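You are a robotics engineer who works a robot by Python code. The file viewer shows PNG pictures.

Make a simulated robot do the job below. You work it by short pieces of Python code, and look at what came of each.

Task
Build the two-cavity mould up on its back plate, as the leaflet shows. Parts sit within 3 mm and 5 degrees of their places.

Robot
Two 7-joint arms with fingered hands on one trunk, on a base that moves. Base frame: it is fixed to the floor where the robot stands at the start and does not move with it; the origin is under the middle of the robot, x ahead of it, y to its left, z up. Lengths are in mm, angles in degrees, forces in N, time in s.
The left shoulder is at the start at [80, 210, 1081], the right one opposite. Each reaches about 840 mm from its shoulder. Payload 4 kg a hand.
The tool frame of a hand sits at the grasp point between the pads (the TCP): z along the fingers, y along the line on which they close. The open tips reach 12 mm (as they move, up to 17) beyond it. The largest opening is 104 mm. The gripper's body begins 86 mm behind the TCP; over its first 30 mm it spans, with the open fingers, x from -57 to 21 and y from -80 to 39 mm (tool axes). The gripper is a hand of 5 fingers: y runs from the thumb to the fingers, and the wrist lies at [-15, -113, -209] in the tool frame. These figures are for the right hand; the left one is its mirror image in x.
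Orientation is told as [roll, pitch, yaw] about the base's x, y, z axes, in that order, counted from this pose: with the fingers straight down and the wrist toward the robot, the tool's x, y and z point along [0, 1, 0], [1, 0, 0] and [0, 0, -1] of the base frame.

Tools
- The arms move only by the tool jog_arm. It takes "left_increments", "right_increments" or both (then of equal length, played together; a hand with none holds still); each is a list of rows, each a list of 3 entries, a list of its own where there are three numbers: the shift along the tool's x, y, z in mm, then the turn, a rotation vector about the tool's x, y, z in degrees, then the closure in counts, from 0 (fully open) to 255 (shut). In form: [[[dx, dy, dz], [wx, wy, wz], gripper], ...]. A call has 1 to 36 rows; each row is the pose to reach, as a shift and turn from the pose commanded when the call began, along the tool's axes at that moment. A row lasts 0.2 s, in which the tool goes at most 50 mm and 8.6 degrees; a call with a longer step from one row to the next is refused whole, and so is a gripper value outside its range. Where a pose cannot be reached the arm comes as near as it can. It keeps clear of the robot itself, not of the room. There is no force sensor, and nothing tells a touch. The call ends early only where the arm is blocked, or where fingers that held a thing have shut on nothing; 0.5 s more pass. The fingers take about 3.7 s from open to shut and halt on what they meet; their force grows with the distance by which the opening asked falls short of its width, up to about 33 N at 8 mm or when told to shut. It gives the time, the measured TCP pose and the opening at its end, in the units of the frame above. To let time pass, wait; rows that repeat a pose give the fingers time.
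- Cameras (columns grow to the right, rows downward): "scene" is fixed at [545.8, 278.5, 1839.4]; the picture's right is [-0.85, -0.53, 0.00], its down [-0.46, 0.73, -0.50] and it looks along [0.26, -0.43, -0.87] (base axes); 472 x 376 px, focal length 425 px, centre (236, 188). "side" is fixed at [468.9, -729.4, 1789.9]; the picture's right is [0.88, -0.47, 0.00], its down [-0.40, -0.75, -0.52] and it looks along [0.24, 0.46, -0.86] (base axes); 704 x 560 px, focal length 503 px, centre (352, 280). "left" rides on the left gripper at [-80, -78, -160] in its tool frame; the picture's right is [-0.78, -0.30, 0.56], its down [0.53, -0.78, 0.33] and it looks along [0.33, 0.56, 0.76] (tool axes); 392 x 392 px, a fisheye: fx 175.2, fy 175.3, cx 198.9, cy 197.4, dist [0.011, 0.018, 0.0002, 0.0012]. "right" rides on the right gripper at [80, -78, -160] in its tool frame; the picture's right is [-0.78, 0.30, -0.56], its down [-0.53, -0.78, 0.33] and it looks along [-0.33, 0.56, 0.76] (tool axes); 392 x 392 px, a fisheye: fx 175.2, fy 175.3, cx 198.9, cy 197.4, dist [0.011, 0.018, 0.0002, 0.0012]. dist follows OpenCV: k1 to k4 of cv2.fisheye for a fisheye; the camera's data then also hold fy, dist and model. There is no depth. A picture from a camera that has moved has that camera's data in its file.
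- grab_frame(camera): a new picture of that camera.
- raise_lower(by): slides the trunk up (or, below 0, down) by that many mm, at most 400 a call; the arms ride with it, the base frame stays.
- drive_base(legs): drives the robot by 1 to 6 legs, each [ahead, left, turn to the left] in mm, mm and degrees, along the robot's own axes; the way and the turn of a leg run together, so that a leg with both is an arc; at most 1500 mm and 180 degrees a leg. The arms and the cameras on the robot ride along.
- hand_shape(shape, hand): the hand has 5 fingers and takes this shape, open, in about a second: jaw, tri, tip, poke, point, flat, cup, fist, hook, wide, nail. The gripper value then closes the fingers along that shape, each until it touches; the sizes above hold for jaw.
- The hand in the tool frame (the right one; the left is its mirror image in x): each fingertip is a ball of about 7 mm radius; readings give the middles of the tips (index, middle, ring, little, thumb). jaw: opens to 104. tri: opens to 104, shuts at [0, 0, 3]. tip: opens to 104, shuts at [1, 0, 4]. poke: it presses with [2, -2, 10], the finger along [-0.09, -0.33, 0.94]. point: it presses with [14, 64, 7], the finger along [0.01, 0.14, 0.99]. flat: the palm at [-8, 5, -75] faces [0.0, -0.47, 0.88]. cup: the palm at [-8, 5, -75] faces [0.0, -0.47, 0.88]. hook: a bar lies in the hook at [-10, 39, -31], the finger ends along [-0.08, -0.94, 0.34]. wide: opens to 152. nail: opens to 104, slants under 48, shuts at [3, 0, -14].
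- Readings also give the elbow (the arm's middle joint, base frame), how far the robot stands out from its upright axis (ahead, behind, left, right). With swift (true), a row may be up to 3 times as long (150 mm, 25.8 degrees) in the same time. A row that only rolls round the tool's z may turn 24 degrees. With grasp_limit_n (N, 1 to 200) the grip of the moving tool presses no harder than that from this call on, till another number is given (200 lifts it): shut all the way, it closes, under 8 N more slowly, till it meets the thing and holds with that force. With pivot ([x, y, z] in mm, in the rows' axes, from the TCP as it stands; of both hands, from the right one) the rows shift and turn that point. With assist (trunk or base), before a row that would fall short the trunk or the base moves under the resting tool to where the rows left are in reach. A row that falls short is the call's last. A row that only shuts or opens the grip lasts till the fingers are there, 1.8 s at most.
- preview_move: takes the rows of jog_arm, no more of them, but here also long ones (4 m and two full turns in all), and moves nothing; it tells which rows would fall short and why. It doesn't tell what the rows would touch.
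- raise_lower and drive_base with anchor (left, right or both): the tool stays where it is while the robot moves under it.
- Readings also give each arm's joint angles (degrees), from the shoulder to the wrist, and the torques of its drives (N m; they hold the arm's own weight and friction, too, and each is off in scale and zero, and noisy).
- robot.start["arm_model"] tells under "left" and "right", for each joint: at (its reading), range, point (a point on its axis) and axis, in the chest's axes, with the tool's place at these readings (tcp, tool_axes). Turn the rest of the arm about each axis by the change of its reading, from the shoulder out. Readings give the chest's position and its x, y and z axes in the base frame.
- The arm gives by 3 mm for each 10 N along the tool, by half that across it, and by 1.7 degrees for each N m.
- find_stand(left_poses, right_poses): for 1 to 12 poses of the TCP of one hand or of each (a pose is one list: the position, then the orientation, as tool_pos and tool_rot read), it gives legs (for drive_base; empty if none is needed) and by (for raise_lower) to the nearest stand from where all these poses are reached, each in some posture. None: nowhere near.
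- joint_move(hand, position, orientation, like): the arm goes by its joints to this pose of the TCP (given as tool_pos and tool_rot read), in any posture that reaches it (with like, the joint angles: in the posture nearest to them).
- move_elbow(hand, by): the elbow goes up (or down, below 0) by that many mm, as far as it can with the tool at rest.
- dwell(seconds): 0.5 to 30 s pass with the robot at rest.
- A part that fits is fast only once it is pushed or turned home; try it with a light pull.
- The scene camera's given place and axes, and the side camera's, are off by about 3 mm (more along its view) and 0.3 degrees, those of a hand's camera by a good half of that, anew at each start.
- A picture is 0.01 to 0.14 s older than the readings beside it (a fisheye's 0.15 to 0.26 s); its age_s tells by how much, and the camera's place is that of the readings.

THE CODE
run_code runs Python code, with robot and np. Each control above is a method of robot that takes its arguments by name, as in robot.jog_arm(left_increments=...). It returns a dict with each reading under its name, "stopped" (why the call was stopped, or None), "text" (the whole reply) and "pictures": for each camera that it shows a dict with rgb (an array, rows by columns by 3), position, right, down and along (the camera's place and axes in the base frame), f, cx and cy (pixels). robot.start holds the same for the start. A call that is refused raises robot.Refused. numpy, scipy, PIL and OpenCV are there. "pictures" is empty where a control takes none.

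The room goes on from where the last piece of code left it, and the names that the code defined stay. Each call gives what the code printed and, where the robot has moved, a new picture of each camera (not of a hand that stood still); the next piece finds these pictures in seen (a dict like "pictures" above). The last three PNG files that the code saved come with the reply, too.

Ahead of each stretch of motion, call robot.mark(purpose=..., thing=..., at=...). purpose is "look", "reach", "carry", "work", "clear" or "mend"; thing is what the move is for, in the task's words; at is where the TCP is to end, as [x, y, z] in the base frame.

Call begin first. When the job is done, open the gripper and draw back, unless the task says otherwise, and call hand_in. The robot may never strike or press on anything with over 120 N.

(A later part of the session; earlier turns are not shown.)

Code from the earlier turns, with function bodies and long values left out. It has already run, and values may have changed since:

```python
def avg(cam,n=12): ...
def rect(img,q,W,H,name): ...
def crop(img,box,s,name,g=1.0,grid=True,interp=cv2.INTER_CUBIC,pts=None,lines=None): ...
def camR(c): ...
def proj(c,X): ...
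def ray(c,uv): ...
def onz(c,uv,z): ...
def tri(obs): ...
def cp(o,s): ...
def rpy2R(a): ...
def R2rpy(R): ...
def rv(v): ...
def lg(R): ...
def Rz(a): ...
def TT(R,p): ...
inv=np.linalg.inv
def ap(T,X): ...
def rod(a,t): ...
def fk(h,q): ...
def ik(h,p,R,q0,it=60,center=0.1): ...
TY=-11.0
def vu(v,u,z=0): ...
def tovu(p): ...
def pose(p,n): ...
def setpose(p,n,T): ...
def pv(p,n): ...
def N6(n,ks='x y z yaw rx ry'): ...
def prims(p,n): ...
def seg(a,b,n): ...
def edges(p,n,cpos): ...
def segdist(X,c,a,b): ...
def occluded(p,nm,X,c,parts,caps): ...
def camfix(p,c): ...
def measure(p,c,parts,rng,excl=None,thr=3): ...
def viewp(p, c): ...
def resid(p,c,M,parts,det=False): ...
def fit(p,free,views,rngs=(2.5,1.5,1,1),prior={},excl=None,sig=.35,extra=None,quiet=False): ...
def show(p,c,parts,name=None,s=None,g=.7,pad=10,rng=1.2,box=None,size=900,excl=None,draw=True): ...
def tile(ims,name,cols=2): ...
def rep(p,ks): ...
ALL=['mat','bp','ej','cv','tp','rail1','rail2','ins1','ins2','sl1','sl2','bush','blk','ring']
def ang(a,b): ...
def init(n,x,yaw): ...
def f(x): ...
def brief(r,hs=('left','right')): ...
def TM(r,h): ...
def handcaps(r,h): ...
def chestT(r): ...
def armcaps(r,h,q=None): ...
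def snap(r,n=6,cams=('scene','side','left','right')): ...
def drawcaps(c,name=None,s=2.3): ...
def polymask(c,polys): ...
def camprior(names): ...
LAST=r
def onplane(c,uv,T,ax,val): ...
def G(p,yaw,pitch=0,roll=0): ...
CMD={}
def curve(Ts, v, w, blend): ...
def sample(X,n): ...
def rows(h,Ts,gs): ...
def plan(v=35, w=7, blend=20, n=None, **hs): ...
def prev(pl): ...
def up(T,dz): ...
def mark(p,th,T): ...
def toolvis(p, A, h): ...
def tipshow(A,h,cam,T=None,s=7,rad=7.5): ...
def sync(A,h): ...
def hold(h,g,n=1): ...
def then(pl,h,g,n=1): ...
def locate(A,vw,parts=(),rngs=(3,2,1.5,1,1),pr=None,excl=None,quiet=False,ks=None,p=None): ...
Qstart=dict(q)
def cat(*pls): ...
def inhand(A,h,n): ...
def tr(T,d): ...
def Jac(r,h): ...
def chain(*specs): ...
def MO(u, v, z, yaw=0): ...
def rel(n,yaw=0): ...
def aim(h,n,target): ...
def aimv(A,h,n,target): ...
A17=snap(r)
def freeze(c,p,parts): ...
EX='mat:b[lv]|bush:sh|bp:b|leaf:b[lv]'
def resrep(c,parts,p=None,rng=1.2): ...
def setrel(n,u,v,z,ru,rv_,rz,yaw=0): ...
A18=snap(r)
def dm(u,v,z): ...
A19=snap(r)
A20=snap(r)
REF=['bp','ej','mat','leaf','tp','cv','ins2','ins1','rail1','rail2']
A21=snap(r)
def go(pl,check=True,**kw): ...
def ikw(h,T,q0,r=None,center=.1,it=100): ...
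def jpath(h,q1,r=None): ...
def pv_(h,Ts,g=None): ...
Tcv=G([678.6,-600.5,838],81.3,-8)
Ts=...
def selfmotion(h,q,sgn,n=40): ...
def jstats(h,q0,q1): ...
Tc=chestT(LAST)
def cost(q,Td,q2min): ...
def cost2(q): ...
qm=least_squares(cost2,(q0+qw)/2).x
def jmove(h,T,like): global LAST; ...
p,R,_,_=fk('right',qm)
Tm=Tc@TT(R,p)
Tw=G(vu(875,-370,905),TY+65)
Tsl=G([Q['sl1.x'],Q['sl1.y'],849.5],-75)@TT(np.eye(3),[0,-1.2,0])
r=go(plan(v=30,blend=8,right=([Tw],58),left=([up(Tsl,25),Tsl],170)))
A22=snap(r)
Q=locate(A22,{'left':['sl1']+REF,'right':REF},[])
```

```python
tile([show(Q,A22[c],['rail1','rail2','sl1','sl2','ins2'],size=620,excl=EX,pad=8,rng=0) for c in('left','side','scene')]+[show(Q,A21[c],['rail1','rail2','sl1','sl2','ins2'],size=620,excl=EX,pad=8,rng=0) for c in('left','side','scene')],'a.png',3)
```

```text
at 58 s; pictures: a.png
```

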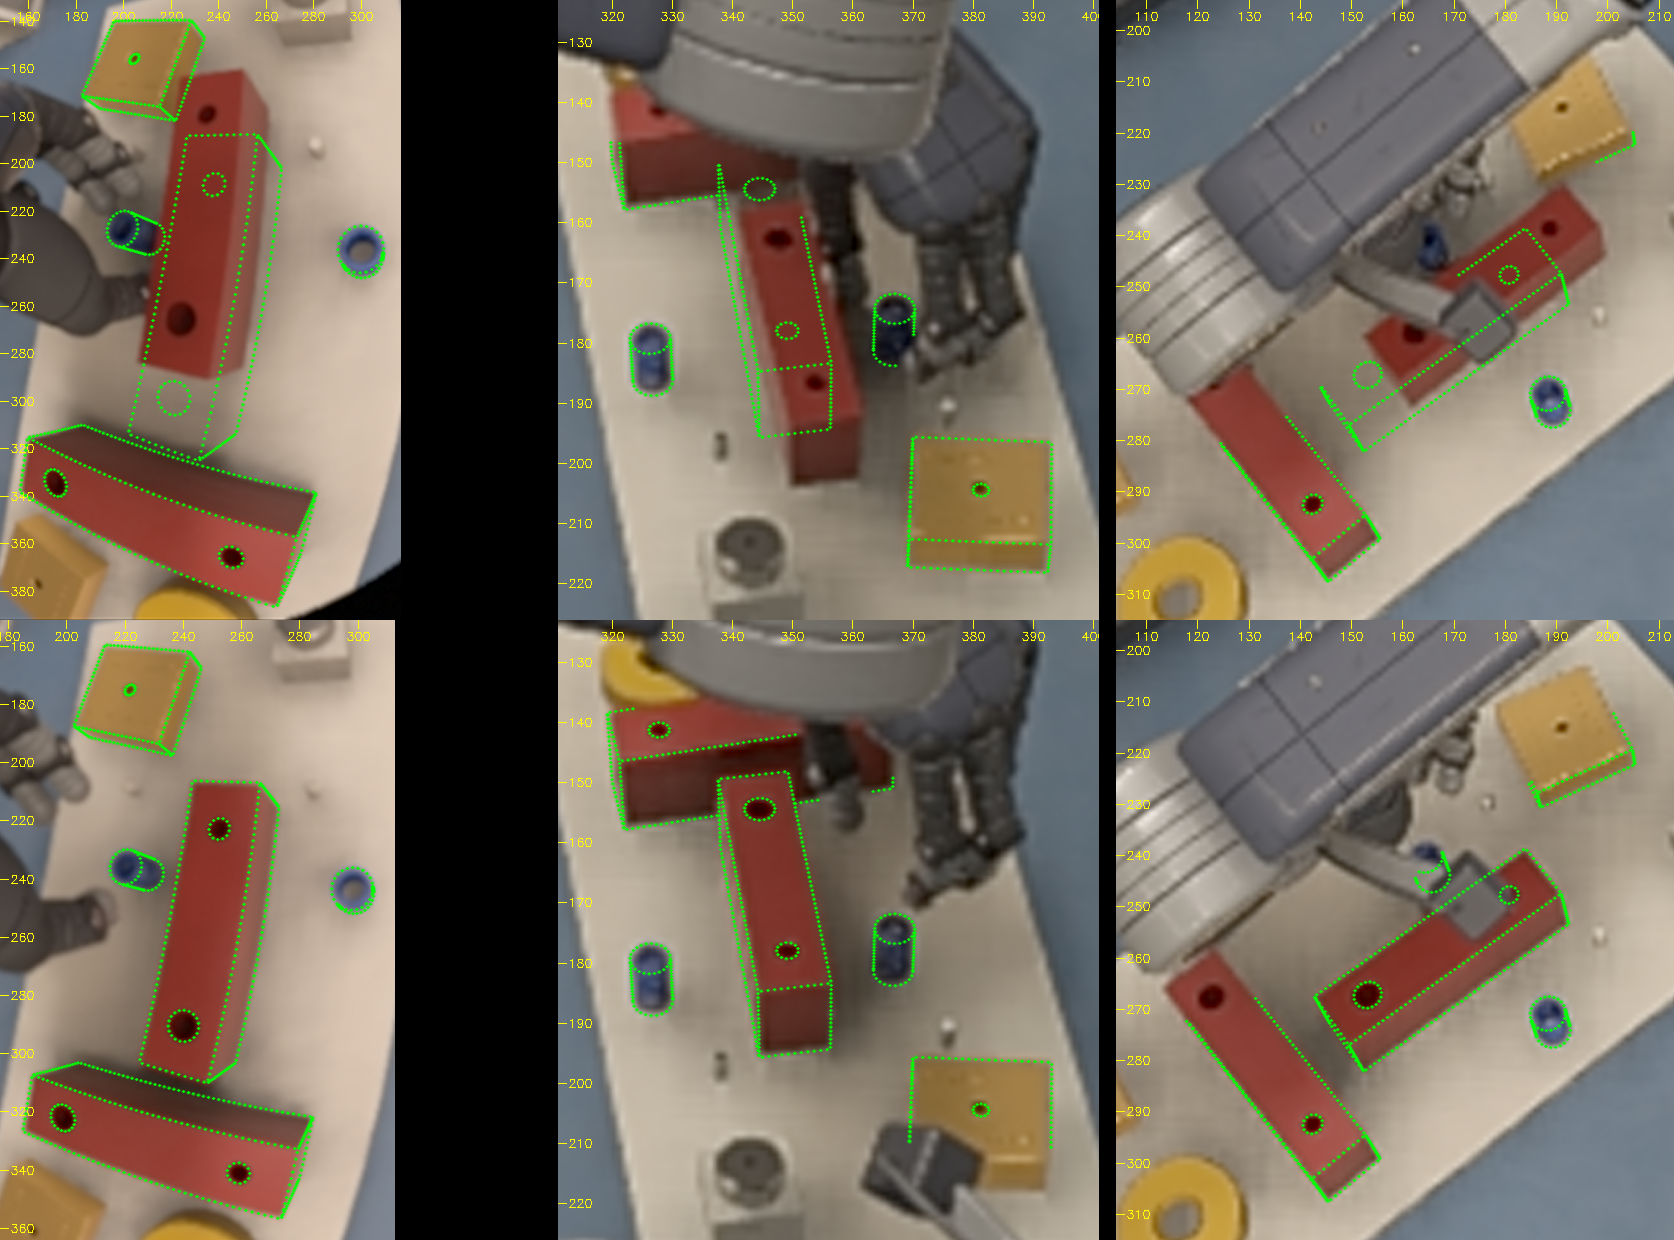

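```python
X,n=curve([toolvis(Q,A21,'left'),up(Tsl,25),Tsl],30,7,8); print(np.array([T[:3,3] for T in sample(X,10)]))
for A in(A17,A18,A19,A20,A21):
    for k in('left','right','side','scene'): freeze(A[k],Q,['rail2'])
a=tri([(camfix(Q,A22['side']),np.array([347.6,162.7])),(camfix(Q,A22['left']),np.array([224,265.5]))])[0]; b=tri([(camfix(Q,A22['side']),np.array([353.7,186.6])),(camfix(Q,A22['left']),np.array([235,179]))])[0]; print(a,b)
setpose(Q,'rail2',TT(Rz(np.degrees(np.arctan2(*(a-b)[1::-1]))),(a+b)/2))
LO=['rail1','rail2','sl1','sl2','ins2','bush']
q=locate(A22,{'left':REF+['sl1','sl2','bush'],'right':REF,'side':LO+['bp','ej']},LO,ks='x y z yaw')
for n in LO: print(n,pv(q,n)-pv(Q,n))
setpose(Q,'rail2',pose(q,'rail2')); Q=locate(A22,{'left':['sl1']+REF,'right':REF},[]); E=inhand(A22,'left','sl1')
print(ap(inv(pose(Q,'rail2'))@toolvis(Q,A22,'left'),LAST['left_fingertips']))
tile([show(Q,A22[c],ALL,size=900,excl=EX,pad=8,rng=0) for c in('left','right')],'a.png',2)
```

```text
[[912.27  24.49 904.51]
 [912.85  24.62 899.39]
 [913.63  24.8  892.4 ]
 [914.41  24.98 885.16]
 [915.06  25.12 877.92]
 [915.46  25.22 870.69]
 [915.61  25.25 863.46]
 [915.65  25.26 856.48]
 [915.65  25.26 851.37]
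 [915.65  25.26 849.5 ]]
[885.73  69.37 869.36] [861.69  -7.18 869.66]
fit n [1917, 1672, 1008] rms px [0.209, 0.186, 0.184]
  rail1 [914.23 148.53 869.53 -16.28   0.     0.  ] sd [0.17 0.11 0.19 0.07 0.   0.  ]
  rail2 [874.08  31.15 869.33  72.64   0.     0.  ] sd [0.06 0.08 0.13 0.06 0.   0.  ]
  sl1 [916.12  24.05 855.07   0.     0.     0.  ] sd [0.22 0.14 0.33 3.   0.   0.  ]
  sl2 [819.4   57.61 854.94  -0.     0.     0.  ] sd [0.08 0.11 0.35 3.   0.   0.  ]
  ins2 [902.3  -71.6  848.35  58.29   0.     0.  ] sd [0.11 0.12 0.13 0.32 0.   0.  ]
  bush [802.16 -63.6  863.79  -0.     0.     0.  ] sd [0.08 0.13 0.15 3.   0.   0.  ]
  L22 [ 0.94 -0.61  0.02  0.05 -0.   -0.1 ] sd [0.08 0.09 0.05 0.01 0.01 0.02]
  R22 [ 0.25 -0.54  0.92  0.03 -0.    0.01] sd [0.09 0.08 0.05 0.01 0.01 0.01]
  tool left [916.39  23.93 849.66] [ -0.07   0.   -75.01] vis-cmd [ 0.74 -1.32  0.16] [-0.01  0.07 -0.01]
  tool right [ 788.49 -529.44  904.45] [-0.01 -0.15 54.09] vis-cmd [ 0.16  0.72 -0.55] [ 0.11 -0.1   0.09]
rail1 [-0.25  0.11  0.17  0.04  0.    0.  ]
rail2 [ 0.37  0.05 -0.18  0.06  0.    0.  ]
sl1 [ 0.16 -0.05 -0.02  0.    0.    0.  ]
sl2 [-0.19 -0.11  0.27 -0.    0.    0.  ]
ins2 [ 0.18  0.2   0.09 -0.59  0.    0.  ]
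bush [ 0.09  0.3  -0.3  -0.    0.    0.  ]
fit n [1789, 1673] rms px [0.213, 0.187]
  L22 [ 0.96 -0.65  0.09  0.05  0.   -0.1 ] sd [0.06 0.06 0.03 0.01 0.01 0.01]
  R22 [ 0.24 -0.55  0.92  0.03 -0.    0.01] sd [0.09 0.08 0.05 0.01 0.01 0.01]
  tool left [916.39  23.86 849.61] [ -0.08   0.   -75.01] vis-cmd [ 0.74 -1.4   0.11] [-0.02  0.07 -0.01]
  tool right [ 788.49 -529.43  904.45] [-0.02 -0.15 54.09] vis-cmd [ 0.16  0.73 -0.55] [ 0.11 -0.1   0.09]
in hand sl1 [-0.36 -0.34 -5.48] tilt [-0.08 -0.  ] xdir 14.99
[[-19.5  -47.84 -23.7 ]
 [-10.33 -63.45 -24.23]
 [ 24.62 -59.76  35.25]
 [ 32.17 -69.43  42.34]
 [ 28.   -28.29 -22.21]]
at 58 s; pictures: a.png
```

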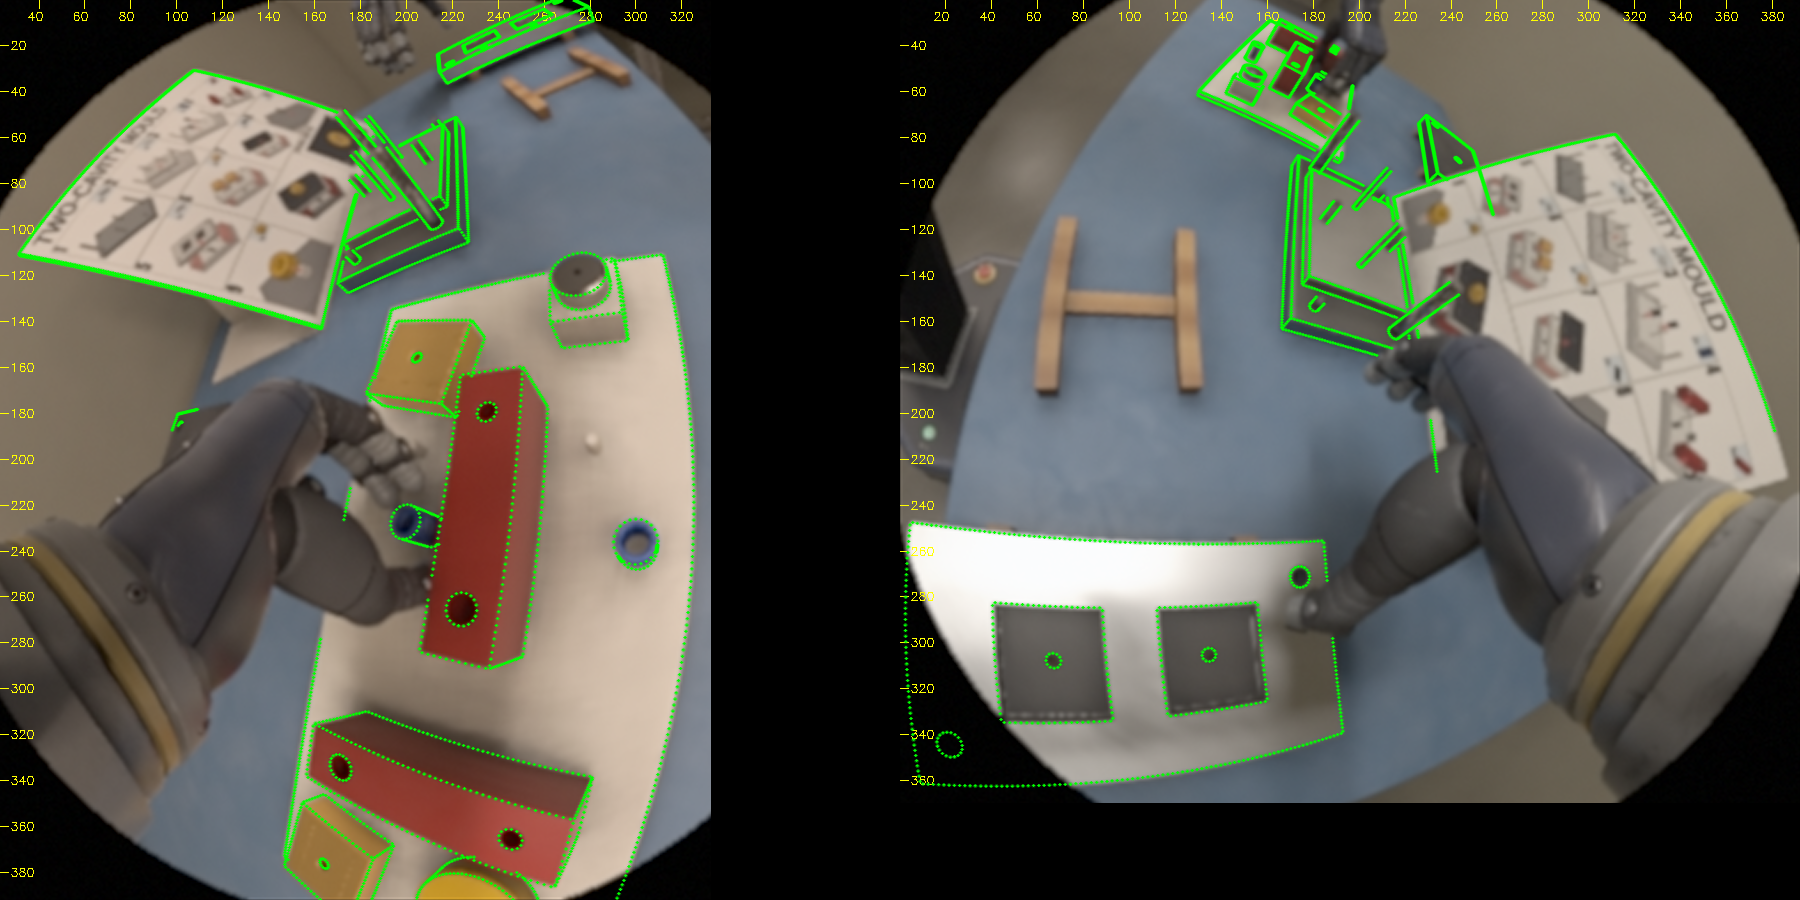

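```python
T=CMD['left']@TT(np.eye(3),[-.3,-1.2,0])
r=go({'left':([T,T,T],[180,255,255])},grasp_limit_n=12); A23=snap(r,cams=('left','side'))
Q=locate(A23,{'left':['sl1']+REF,'side':['sl1']},['sl1'],ks='x y rx ry'); E=inhand(A23,'left','sl1')
mark('carry','blue sleeve',MO(0,36,32))
r=go(plan(v=15,left=([up(CMD['left'],45)],255))); A24=snap(r)
setpose(Q,'sl1',TM(r,'left')@E)
Q=locate(A24,{'left':['sl1']+REF,'side':['sl1'],'scene':['sl1']},['sl1']); E=inhand(A24,'left','sl1')
tile([show(Q,A24[c],['sl1'],size=600,excl=EX,pad=14) for c in('left','side','scene')],'a.png',3)
```

```text
t 61.1 stopped None base [436.5, -133.7, -11.1] chest [438.9, -135.0, 1239.8]
left [917.4, 24.8, 850.4] [-0.1, 0.0, -75.0] w 3.4 tri 
  tips [[-9.3, 14.6, 4.0], [10.1, -3.0, 1.2], [24.0, -7.0, -61.9], [35.3, -7.9, -68.5], [0.9, -9.8, 1.5]] 
  q [-20.5, 78.1, 116.3, 89.4, -53.6, -93.4, -143.4] tau [0.72, 12.34, -3.72, 1.36, 0.51, -0.6, 0.02] elbow [798.9, -110.2, 1186.9]
   left meas-cmd [ 2.35 -1.54  0.9 ] [-0.03  0.1  -0.  ]
!! ["left joints allow a turn about the tool's z of: [60.0, -360.0]"]
fit n [1758, 16] rms px [0.205, 0.416]
  sl1 [915.81  20.06 855.09   0.    -4.61  -4.58] sd [0.28 0.64 0.   0.   1.63 0.86]
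  L23 [ 0.76 -0.57 -0.18  0.07  0.05 -0.04] sd [0.06 0.06 0.03 0.01 0.01 0.01]
  tool left [916.07  25.3  850.58] [ -0.05  -0.03 -74.98] vis-cmd [ 1.02 -1.04  1.08] [-0.05  0.04  0.02]
in hand sl1 [-1.61  5.   -4.51] tilt [-3.27 -5.59] xdir 14.84
t 63.2 stopped None base [436.5, -133.7, -11.1] chest [438.9, -135.0, 1239.6]
left [919.5, 23.1, 895.2] [-0.1, 0.1, -75.0] w 2.1 tri 
  tips [[-9.3, 14.4, 5.5], [9.0, -3.3, 1.4], [24.7, -5.1, -65.1], [38.0, -5.8, -70.3], [0.5, -10.3, 2.1]] 
  q [-22.1, 83.3, 112.1, 93.7, -57.6, -97.4, -141.6] tau [0.38, 11.89, -3.6, 1.14, 0.59, -0.68, 0.02] elbow [796.7, -120.5, 1211.4]
   left meas-cmd [ 4.45 -3.24  0.7 ] [0.07 0.12 0.  ]
!! ["left joints allow a turn about the tool's z of: [50.0, -90.0]"]
fit n [1898, 27, 0] rms px [0.173, 0.354, 0]
  sl1 [913.44  21.13 902.04  -0.02   1.81  -6.15] sd [0.33 0.26 0.47 0.   0.8  0.76]
  L24 [-0.02  0.46 -0.68  0.01  0.02  0.05] sd [0.08 0.07 0.04 0.01 0.01 0.02]
  tool left [918.9  23.8 896. ] [ -0.03  -0.04 -74.97] vis-cmd [ 3.85 -2.54  1.5 ] [-0.05  0.01  0.03]
in hand sl1 [-5.96  1.17 -6.04] tilt [-6.42  0.19] xdir 15.15
at 63 s; pictures: scene, left, side, a.png
```

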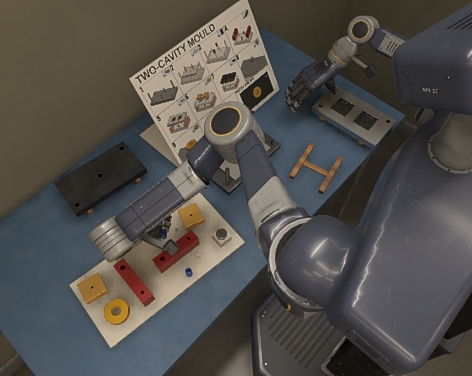

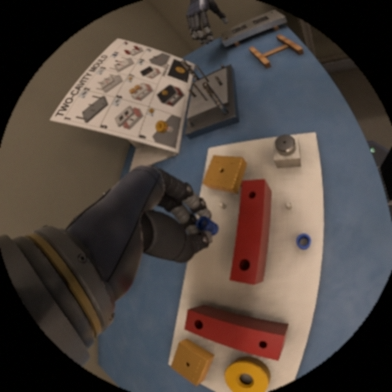

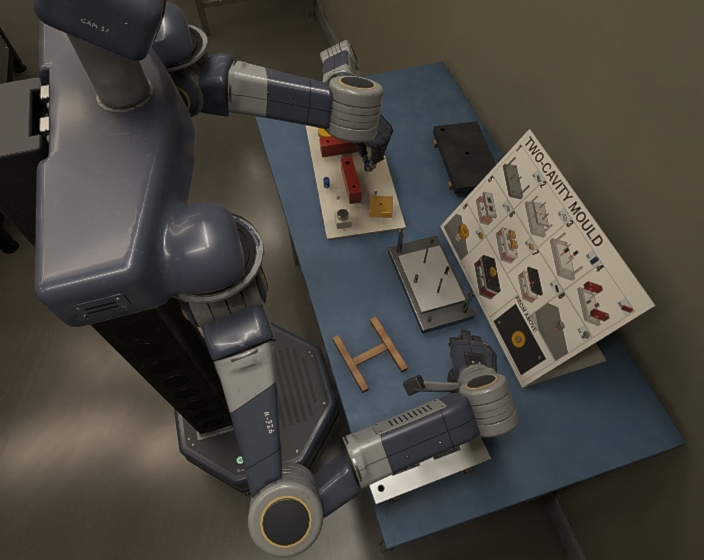

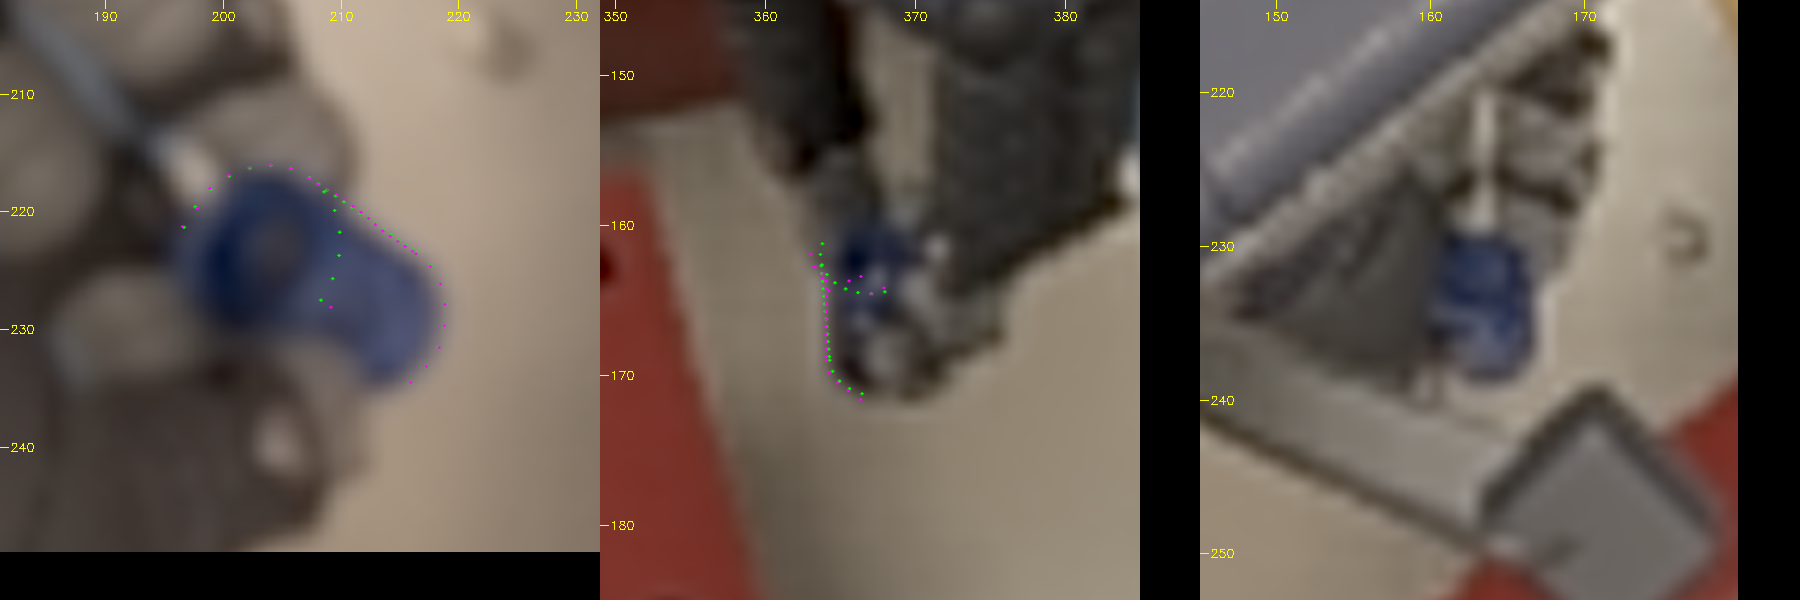

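```python
def slim(A,h,r=(7.0,8.0)):
    # tighter finger shapes for small held things
    caps=handcaps(A['r'],h); new=[]
    for i,(a,b,rr) in enumerate(caps):
        new.append((a,b,r[0] if rr==9.5 else r[1] if rr==10.5 else rr))
    oh='left' if h=='right' else 'right'
    for k in('left','right','side','scene'):
        if k in A: A[k]['caps']=new+handcaps(A['r'],oh)+([] if k in CMD else [(a,b,rr-15) for a,b,rr in armcaps(A['r'],h)+armcaps(A['r'],oh)])
slim(A24,'left')
q=fit(dict(Q,**{k:Qstart[k] for k in N6('sl1')}),N6('sl1','x y z')+N6('sl2','x y z')+['sl_r','sl_H'],[(A21['left'],['sl1','sl2']),(A22['left'],['sl1','sl2']),(A24['left'],['sl2']),(A21['side'],['sl1','sl2']),(A21['scene'],['sl2']),(A21['right'],['sl1'])],rngs=(1,1),excl=EX); rep(q,['sl1.z','sl2.z','sl_r','sl_H']); Q.update(sl_r=q['sl_r'],sl_H=q['sl_H'])
for vw in({'left':['sl1']+REF},{'left':['sl1']+REF,'scene':['sl1']},{'left':['sl1']+REF,'side':['sl1'],'scene':['sl1']}):
    Q=locate(A24,vw,['sl1'],quiet=True,rngs=(1.5,1,1)); E=inhand(A24,'left','sl1'); print('   bottom',ap(E,[0,0,-26]))
tile([show(Q,A24[c],['sl1'],size=600,excl=EX,pad=14) for c in('left','side','scene')],'a.png',3)
```

```text
fit n [115, 112, 58, 122, 60, 22] rms px [0.191, 0.235, 0.178, 0.172, 0.191, 0.148]
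sl1.z=854.54(0.27)  sl2.z=854.49(0.32)  sl_r=8.34(0.03)  sl_H=23.76(0.36)
in hand sl1 [-6.43  0.56 -7.35] tilt [-5.55  2.08] xdir 15.2
   bottom [-3.92 -0.38 18.51]
in hand sl1 [-4.93  2.62 -4.72] tilt [-3.84  5.09] xdir 15.18
   bottom [-3.19  0.31 21.12]
in hand sl1 [-4.37  3.23 -4.22] tilt [-2.44  6.63] xdir 15.09
   bottom [-3.27  0.22 21.58]
at 63 s; pictures: a.png
```

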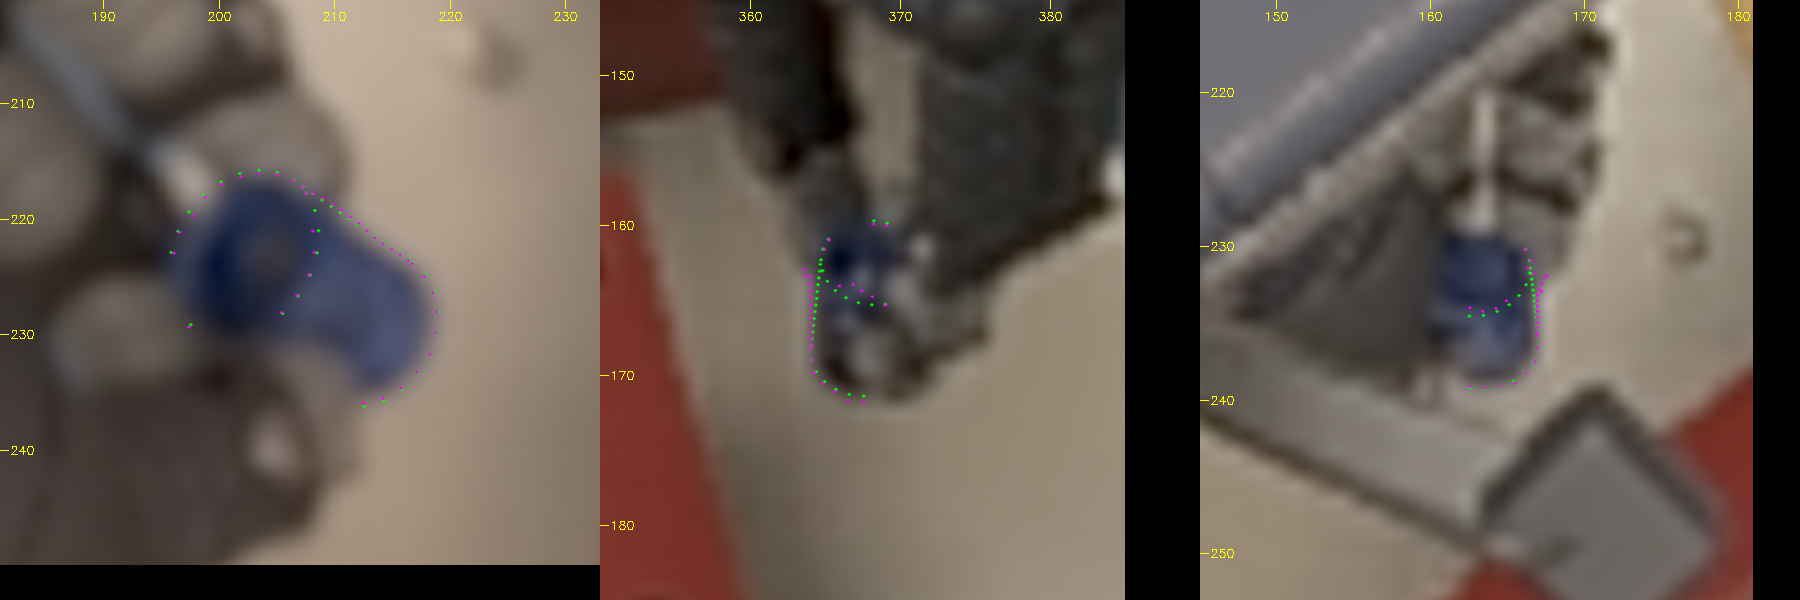

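```python
def Einh(bottom,tx,ty,H,yaw=0):
    z=np.array([np.radians(tx),np.radians(ty),-1]); z/=np.linalg.norm(z); x=np.array([np.cos(np.radians(yaw)),np.sin(np.radians(yaw)),0]); x-=z*(x@z); x/=np.linalg.norm(x); return TT(np.c_[x,np.cross(z,x),z],np.array(bottom)+H*z)
E=Einh([-3.5,0,20.5],-4,4,25)
def roundT(E,pos,yaw):
    # tool pose that puts a round part upright with its top at pos, the hand at this yaw
    T=TT(np.eye(3),pos)@inv(E); y=R2rpy(T[:3,:3])[2]; return TT(Rz(yaw-y),pos)@inv(E)
sync(A24,'left')
Te=roundT(E,MO(0,36,36+25+9)[:3,3],-98); print(Te[:3,3],R2rpy(Te[:3,:3]))
Ta=tr(CMD['left'],vu(10,-40,58)); Tb=up(Te,48)
pl=plan(v=35,blend=12,left=([Ta,Tb,Te],255))
print(np.array([ap(inv(pose(Q,'bp'))@T@E,[0,0,-25]) for T in pl['left'][0]]).round(0).tolist())
r=go(pl); A25=snap(r); slim(A25,'left')
setpose(Q,'sl1',TM(r,'left')@E)
Q=locate(A25,{'left':REF,'right':REF},[]); setpose(Q,'sl1',toolvis(Q,A25,'left')@E)
tile([show(Q,A25[c],['sl1','bp'],size=620,excl=EX,rng=0,box=np.r_[proj(camfix(Q,A25[c]),MO(0,36,45)[:3,3])-w,proj(camfix(Q,A25[c]),MO(0,36,45)[:3,3])+w].astype(int)) for c,w in(('left',30),('side',22),('right',22))],'a.png',3)
```

```text
[ 934.55 -309.23  904.46] [ -3.99  -3.98 -98.  ]
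[[319.0, 41.0, 44.0], [305.0, 38.0, 63.0], [285.0, 33.0, 88.0], [254.0, 25.0, 94.0], [221.0, 17.0, 94.0], [187.0, 9.0, 94.0], [153.0, 1.0, 94.0], [120.0, -7.0, 93.0], [86.0, -15.0, 93.0], [52.0, -23.0, 93.0], [19.0, -31.0, 93.0], [1.0, -36.0, 78.0], [0.0, -36.0, 54.0], [-0.0, -36.0, 45.0]]
t 67.0 stopped None base [436.5, -133.7, -11.1] chest [438.7, -137.0, 1238.3]
left [933.3, -309.4, 902.4] [-4.2, -3.9, -98.0] w 2.4 tri 
  tips [[-8.1, 14.6, 3.9], [9.3, -3.9, -0.1], [25.0, -3.7, -65.2], [38.0, -5.8, -70.3], [-1.0, -10.7, 3.0]] 
  q [-45.6, 85.7, 114.9, 57.3, -59.4, -80.4, -108.4] tau [0.81, 16.39, -3.34, -0.91, 0.82, -0.39, 0.08] elbow [705.7, -201.8, 1222.1]
   left meas-cmd [-1.25 -0.17 -2.06] [ 0.11  0.19 -0.01]
!! ["left joints allow a turn about the tool's z of: [40.0, -70.0]"]
fit n [1280, 1617] rms px [0.203, 0.182]
  L25 [ 2.87  1.67  0.55 -0.04  0.16 -0.15] sd [0.1  0.11 0.05 0.01 0.02 0.02]
  R25 [ 0.18 -0.6   1.    0.02 -0.    0.01] sd [0.09 0.08 0.05 0.01 0.01 0.01]
  tool left [ 932.45 -309.11  901.17] [ -3.99  -4.13 -97.98] vis-cmd [-2.1   0.11 -3.29] [-0.15  0.02  0.02]
  tool right [ 788.48 -529.45  904.37] [-0.02 -0.15 54.09] vis-cmd [ 0.15  0.71 -0.63] [ 0.11 -0.1   0.09]
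at 67 s; pictures: scene, left, side, a.png
```

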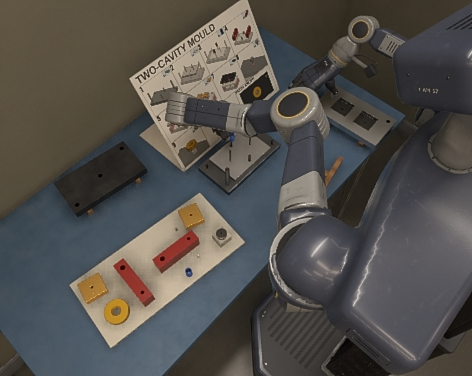

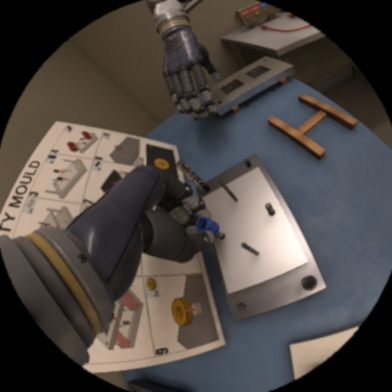

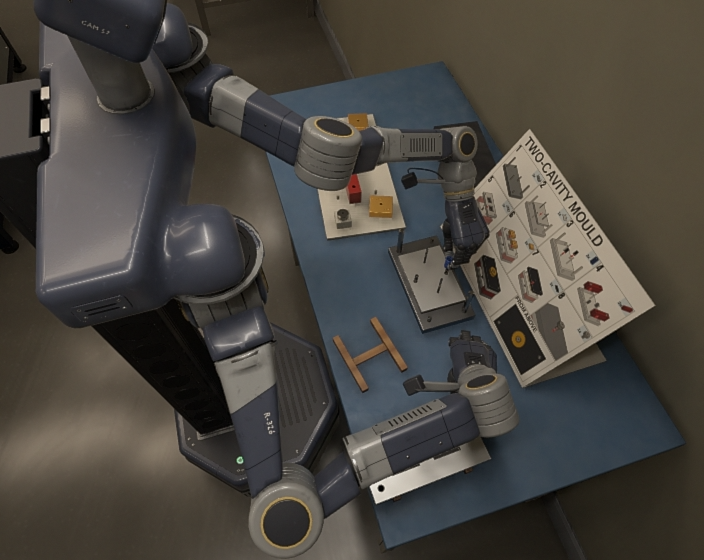

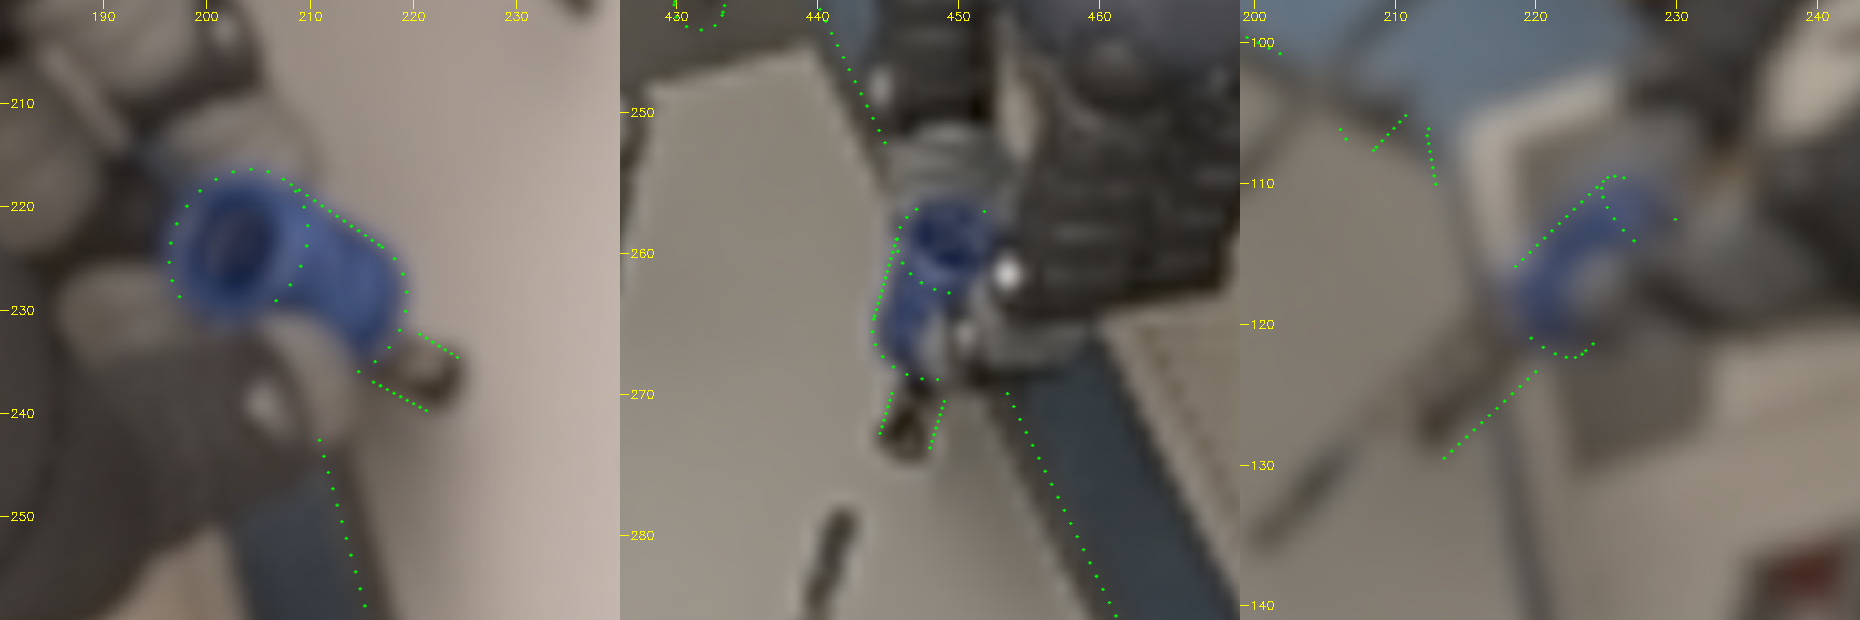

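```python
def relb(n,H,u=0,v=0):
    D=inv(pose(Q,'bp'))@pose(Q,n); b=ap(D,[0,0,-H]); print(n,'bottom du %.2f dv %.2f z %.2f'%(b[0]-u,-b[1]-v,b[2]),'top du %.2f dv %.2f z %.2f'%(D[0,3]-u,-D[1,3]-v,D[2,3]))
relb('sl1',25,0,36); T0=pose(Q,'sl1')
for vw in({'left':['sl1']+REF},{'left':['sl1']+REF,'scene':['sl1']},{'left':['sl1']+REF,'side':['sl1']},{'left':['sl1']+REF,'side':['sl1'],'scene':['sl1'],'right':['sl1']+REF}):
    setpose(Q,'sl1',T0); Q=locate(A25,vw,['sl1'],quiet=True,rngs=(1.5,1,1),pr={'sl1.z':.7}); relb('sl1',25,0,36)
def zoom(A,parts,P,ws=dict(left=30,side=22,right=22,scene=20),name='a.png',size=470,cols=4,**kw):
    tile([show(Q,A[c],parts,size=size,excl=EX,box=np.r_[proj(camfix(Q,A[c]),P)-w,proj(camfix(Q,A[c]),P)+w].astype(int),**kw) for c,w in ws.items()],name,cols)
zoom(A25,['sl1','bp'],MO(0,36,45)[:3,3]); resrep(A25['left'],['ej','bp','leaf','mat','cv'])
```

```text
sl1 bottom du -0.35 dv -2.07 z 41.71 top du -0.29 dv -2.08 z 66.71
sl1 bottom du -0.69 dv -2.96 z 42.05 top du -0.24 dv -2.09 z 67.03
sl1 bottom du -0.76 dv -2.92 z 42.11 top du -0.23 dv -2.08 z 67.09
sl1 bottom du -1.29 dv -2.57 z 42.20 top du -0.13 dv -2.12 z 67.16
sl1 bottom du -1.10 dv -2.66 z 42.27 top du -0.11 dv -2.16 z 67.25
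['L', 'L25'] ej:bt0 0.04±0.07(29)  ej:bt1 -0.29±0.20(29)  ej:bt2f -0.20±0.09(35)  ej:bt3 -0.00±0.12(54)  ej:pin0s1 0.11±0.12(27)  ej:pin0s-1 0.02±0.23(28)  ej:pin0low -0.27±0.15(6)  ej:pin1s1 0.03±0.06(29)  ej:pin1s-1 0.09±0.04(29)  ej:pin1low -0.12±0.13(6)  bp:pil0s1 0.00±0.02(39)  bp:pil0s-1 -0.11±0.02(39)  bp:pil0low -0.07±0.07(9)  bp:pil1s1 -0.00±0.36(35)  bp:pil1s-1 0.24±0.44(31)  bp:g0s1 -0.02±0.35(13)  bp:g0s-1 0.20±0.07(13)  bp:g1s1 0.60±0.29(7)  bp:g1s-1 -0.08±0.16(9)  bp:dw0s1 0.13±0.09(6)  bp:dw0s-1 0.73±0.65(6)  bp:dw0low 0.16±0.36(6)  bp:dw1s1 -0.01±0.04(6)  bp:dw1s-1 0.28±0.08(6)  bp:dw1low -0.13±0.11(6)  leaf:bt0 0.08±0.10(57)  leaf:bt1 -0.23±0.16(90)  leaf:bt2 0.12±0.09(121)  leaf:bt3 -0.15±0.09(91)  mat:bt2f -0.12±0.03(25)  mat:bt3 -0.22±0.03(13)  cv:bt1f 0.27±0.16(75)  cv:bl1 -0.27±0.28(81)  cv:bt2 -0.07±0.07(33)  cv:bt3 0.10±0.10(65)  cv:h0 0.09±0.09(19)  cv:h1 0.16±0.27(19)  cv:pk0t0 0.15±0.06(6)  cv:pk0t1 0.03±0.02(4)  cv:pk0t2 0.02±0.04(7)  cv:pk0t3 -0.17±0.14(12)  cv:pk1t0 -0.06±0.09(7)  cv:pk1t1 0.07±0.05(5)  cv:pk1t2 0.04±0.03(8)  cv:pk1t3 -0.24±0.08(11)
at 67 s; pictures: a.png
```

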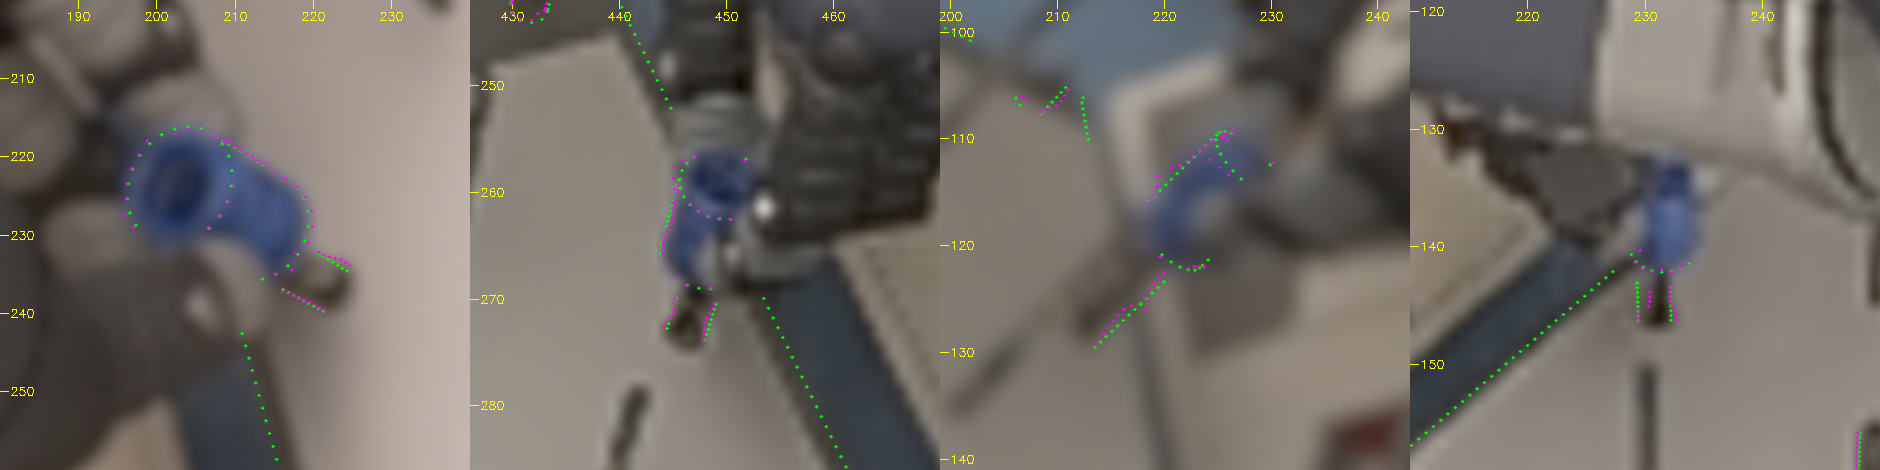

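```python
def setround(n,H,b,t,u=0,v=0):
    B=ap(pose(Q,'bp'),[b[0]+u,-b[1]-v,b[2]]);Tp=ap(pose(Q,'bp'),[t[0]+u,-t[1]-v,b[2]+H]); z=(Tp-B)/np.linalg.norm(Tp-B); w=np.cross([0,0,1],z); setpose(Q,n,TT(rv(np.degrees(w)),Tp))
setround('sl1',25,(-.8,-2.6,42),(-.15,-2.1),0,36)
def RT(u,v,z): return TT(np.eye(3),MO(u,v,z)[:3,3])
r=go({'left':([aimv(A25,'left','sl1',RT(0,36,25+z)) for z in(40,38,35.5,32.5,30)],[255]*5)}); A26=snap(r); slim(A26,'left')
E=inv(toolvis(Q,A25,'left'))@pose(Q,'sl1')
Q=locate(A26,{'left':REF},[]); setpose(Q,'sl1',toolvis(Q,A26,'left')@E); relb('sl1',25,0,36)
Q=locate(A26,{'left':['sl1']+REF,'side':['sl1'],'scene':['sl1'],'right':['sl1']+REF},['sl1'],quiet=True,rngs=(2,1.5,1)); relb('sl1',25,0,36)
zoom(A26,['sl1','bp'],MO(0,36,40)[:3,3],rng=0)
```

```text
t 68.3 stopped None base [436.5, -133.7, -11.1] chest [438.4, -137.6, 1240.7]
left [936.3, -309.3, 892.1] [-2.8, -2.7, -98.1] w 2.5 tri 
  tips [[-8.1, 14.6, 3.9], [9.3, -3.9, -0.1], [25.0, -3.7, -65.2], [38.0, -5.8, -70.3], [-1.0, -10.7, 3.0]] 
  q [-45.7, 84.9, 115.7, 56.7, -60.1, -78.0, -109.3] tau [0.27, 15.31, -3.01, -0.46, 0.89, -0.18, -0.03] elbow [704.0, -202.4, 1220.3]
   left meas-cmd [-0.46  0.08 -0.5 ] [-0.13  0.05 -0.03]
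!! ["left joints allow a turn about the tool's z of: [40.0, -80.0]"]
fit n [1290] rms px [0.203]
  L26 [ 0.99 -0.19 -0.35  0.04  0.05 -0.19] sd [0.1  0.1  0.05 0.01 0.02 0.02]
  tool left [ 935.22 -308.73  893.03] [ -2.71  -2.88 -98.05] vis-cmd [-1.55  0.65  0.43] [-0.32 -0.01  0.02]
sl1 bottom du 0.58 dv 0.45 z 33.72 top du 0.65 dv 0.43 z 58.72
sl1 bottom du 0.56 dv 0.75 z 33.42 top du 0.53 dv 1.00 z 58.42
at 68 s; pictures: scene, left, side, a.png
```

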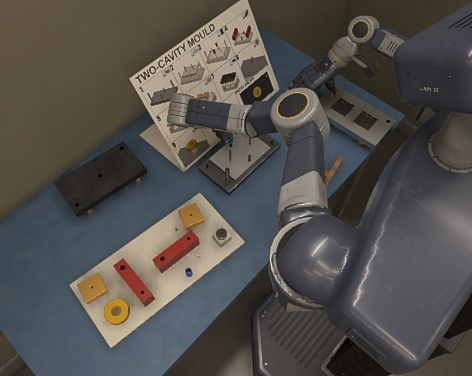

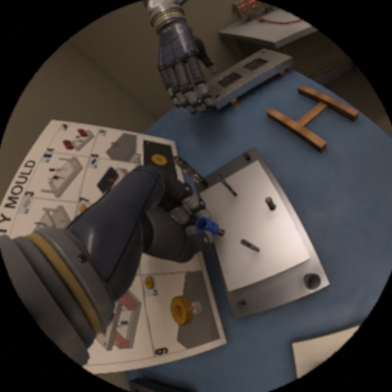

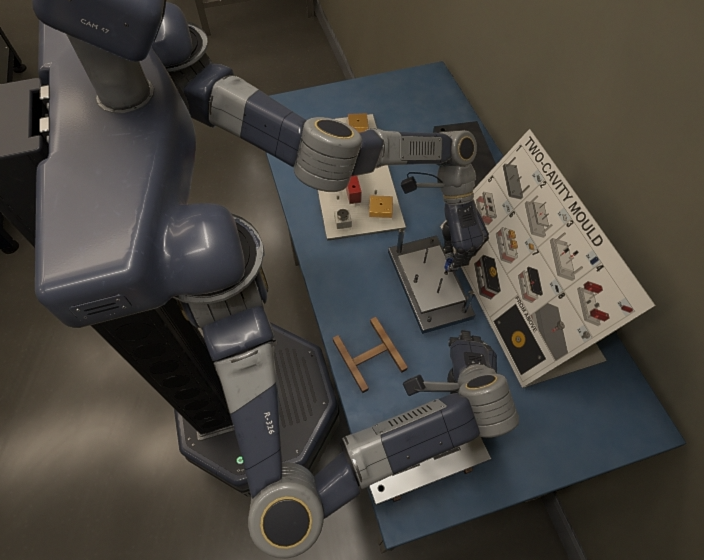

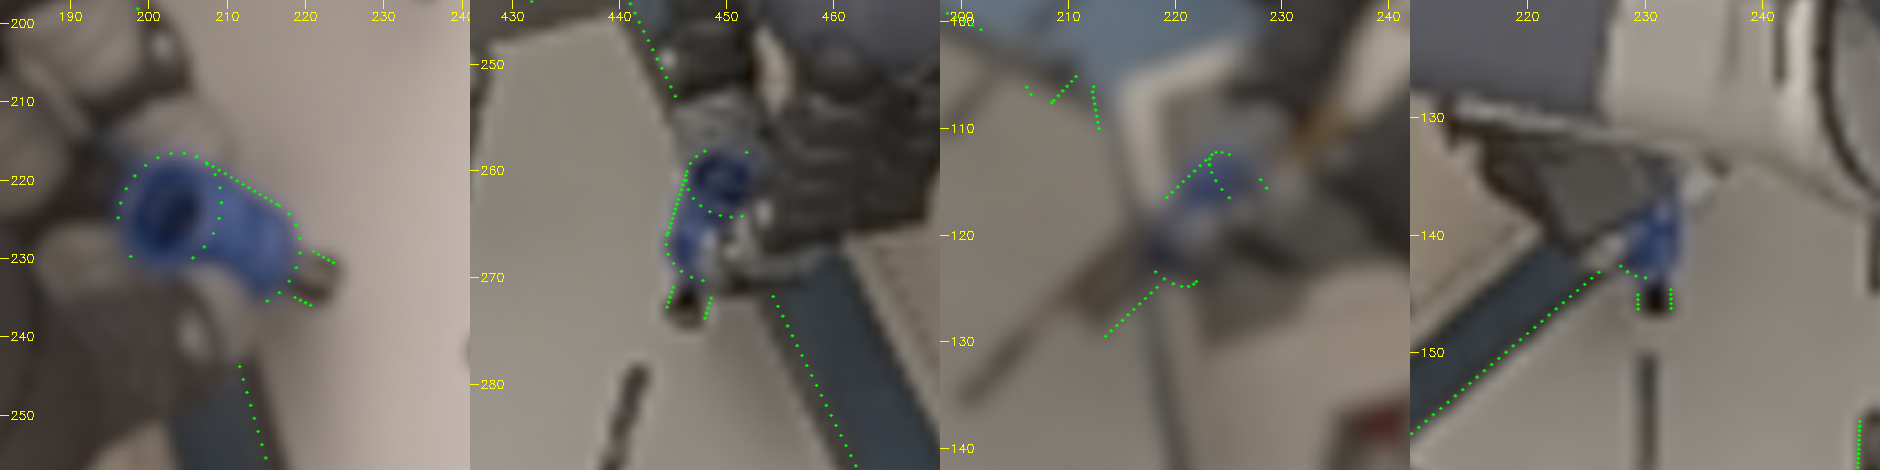

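```python
c=CMD['left']
r=go({'left':([tr(c,dm(-.5,-.6,-z)) for z in(1,3.5,6.5,8)],[255]*4)}); A27=snap(r); slim(A27,'left')
Q=locate(A27,{'left':REF},[]); setpose(Q,'sl1',toolvis(Q,A27,'left')@E); relb('sl1',25,0,36)
Q=locate(A27,{'left':['sl1']+REF,'side':['sl1'],'scene':['sl1'],'right':['sl1']+REF},['sl1'],quiet=True,rngs=(2,1.5,1)); relb('sl1',25,0,36)
zoom(A27,['sl1','bp'],MO(0,36,35)[:3,3],rng=0)
```

```text
t 69.4 stopped None base [436.5, -133.7, -11.1] chest [438.5, -137.6, 1240.7]
left [934.5, -309.9, 883.7] [-2.9, -2.6, -98.1] w 2.5 tri 
  tips [[-8.1, 14.6, 3.9], [9.3, -3.9, -0.1], [25.0, -3.7, -65.2], [38.0, -5.8, -70.3], [-0.4, -10.4, 3.3]] 
  q [-45.9, 83.9, 115.9, 56.4, -59.4, -77.3, -109.6] tau [0.62, 15.56, -2.98, -1.01, 0.88, -0.32, 0.11] elbow [704.3, -200.9, 1217.5]
   left meas-cmd [-1.58 -0.15 -0.9 ] [-0.02  0.14 -0.04]
!! ["left joints allow a turn about the tool's z of: [40.0, -80.0]"]
fit n [1226] rms px [0.197]
  L27 [ 2.36  0.85 -0.58 -0.02  0.13 -0.18] sd [0.09 0.09 0.05 0.01 0.02 0.02]
  tool left [ 933.41 -308.31  884.26] [ -2.73  -2.82 -98.08] vis-cmd [-2.67  1.45 -0.34] [-0.26  0.   -0.01]
sl1 bottom du 0.66 dv -1.41 z 24.95 top du 0.71 dv -1.43 z 49.95
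sl1 bottom du -0.34 dv 0.09 z 24.18 top du 0.42 dv -0.83 z 49.15
at 69 s; pictures: scene, left, side, a.png
```

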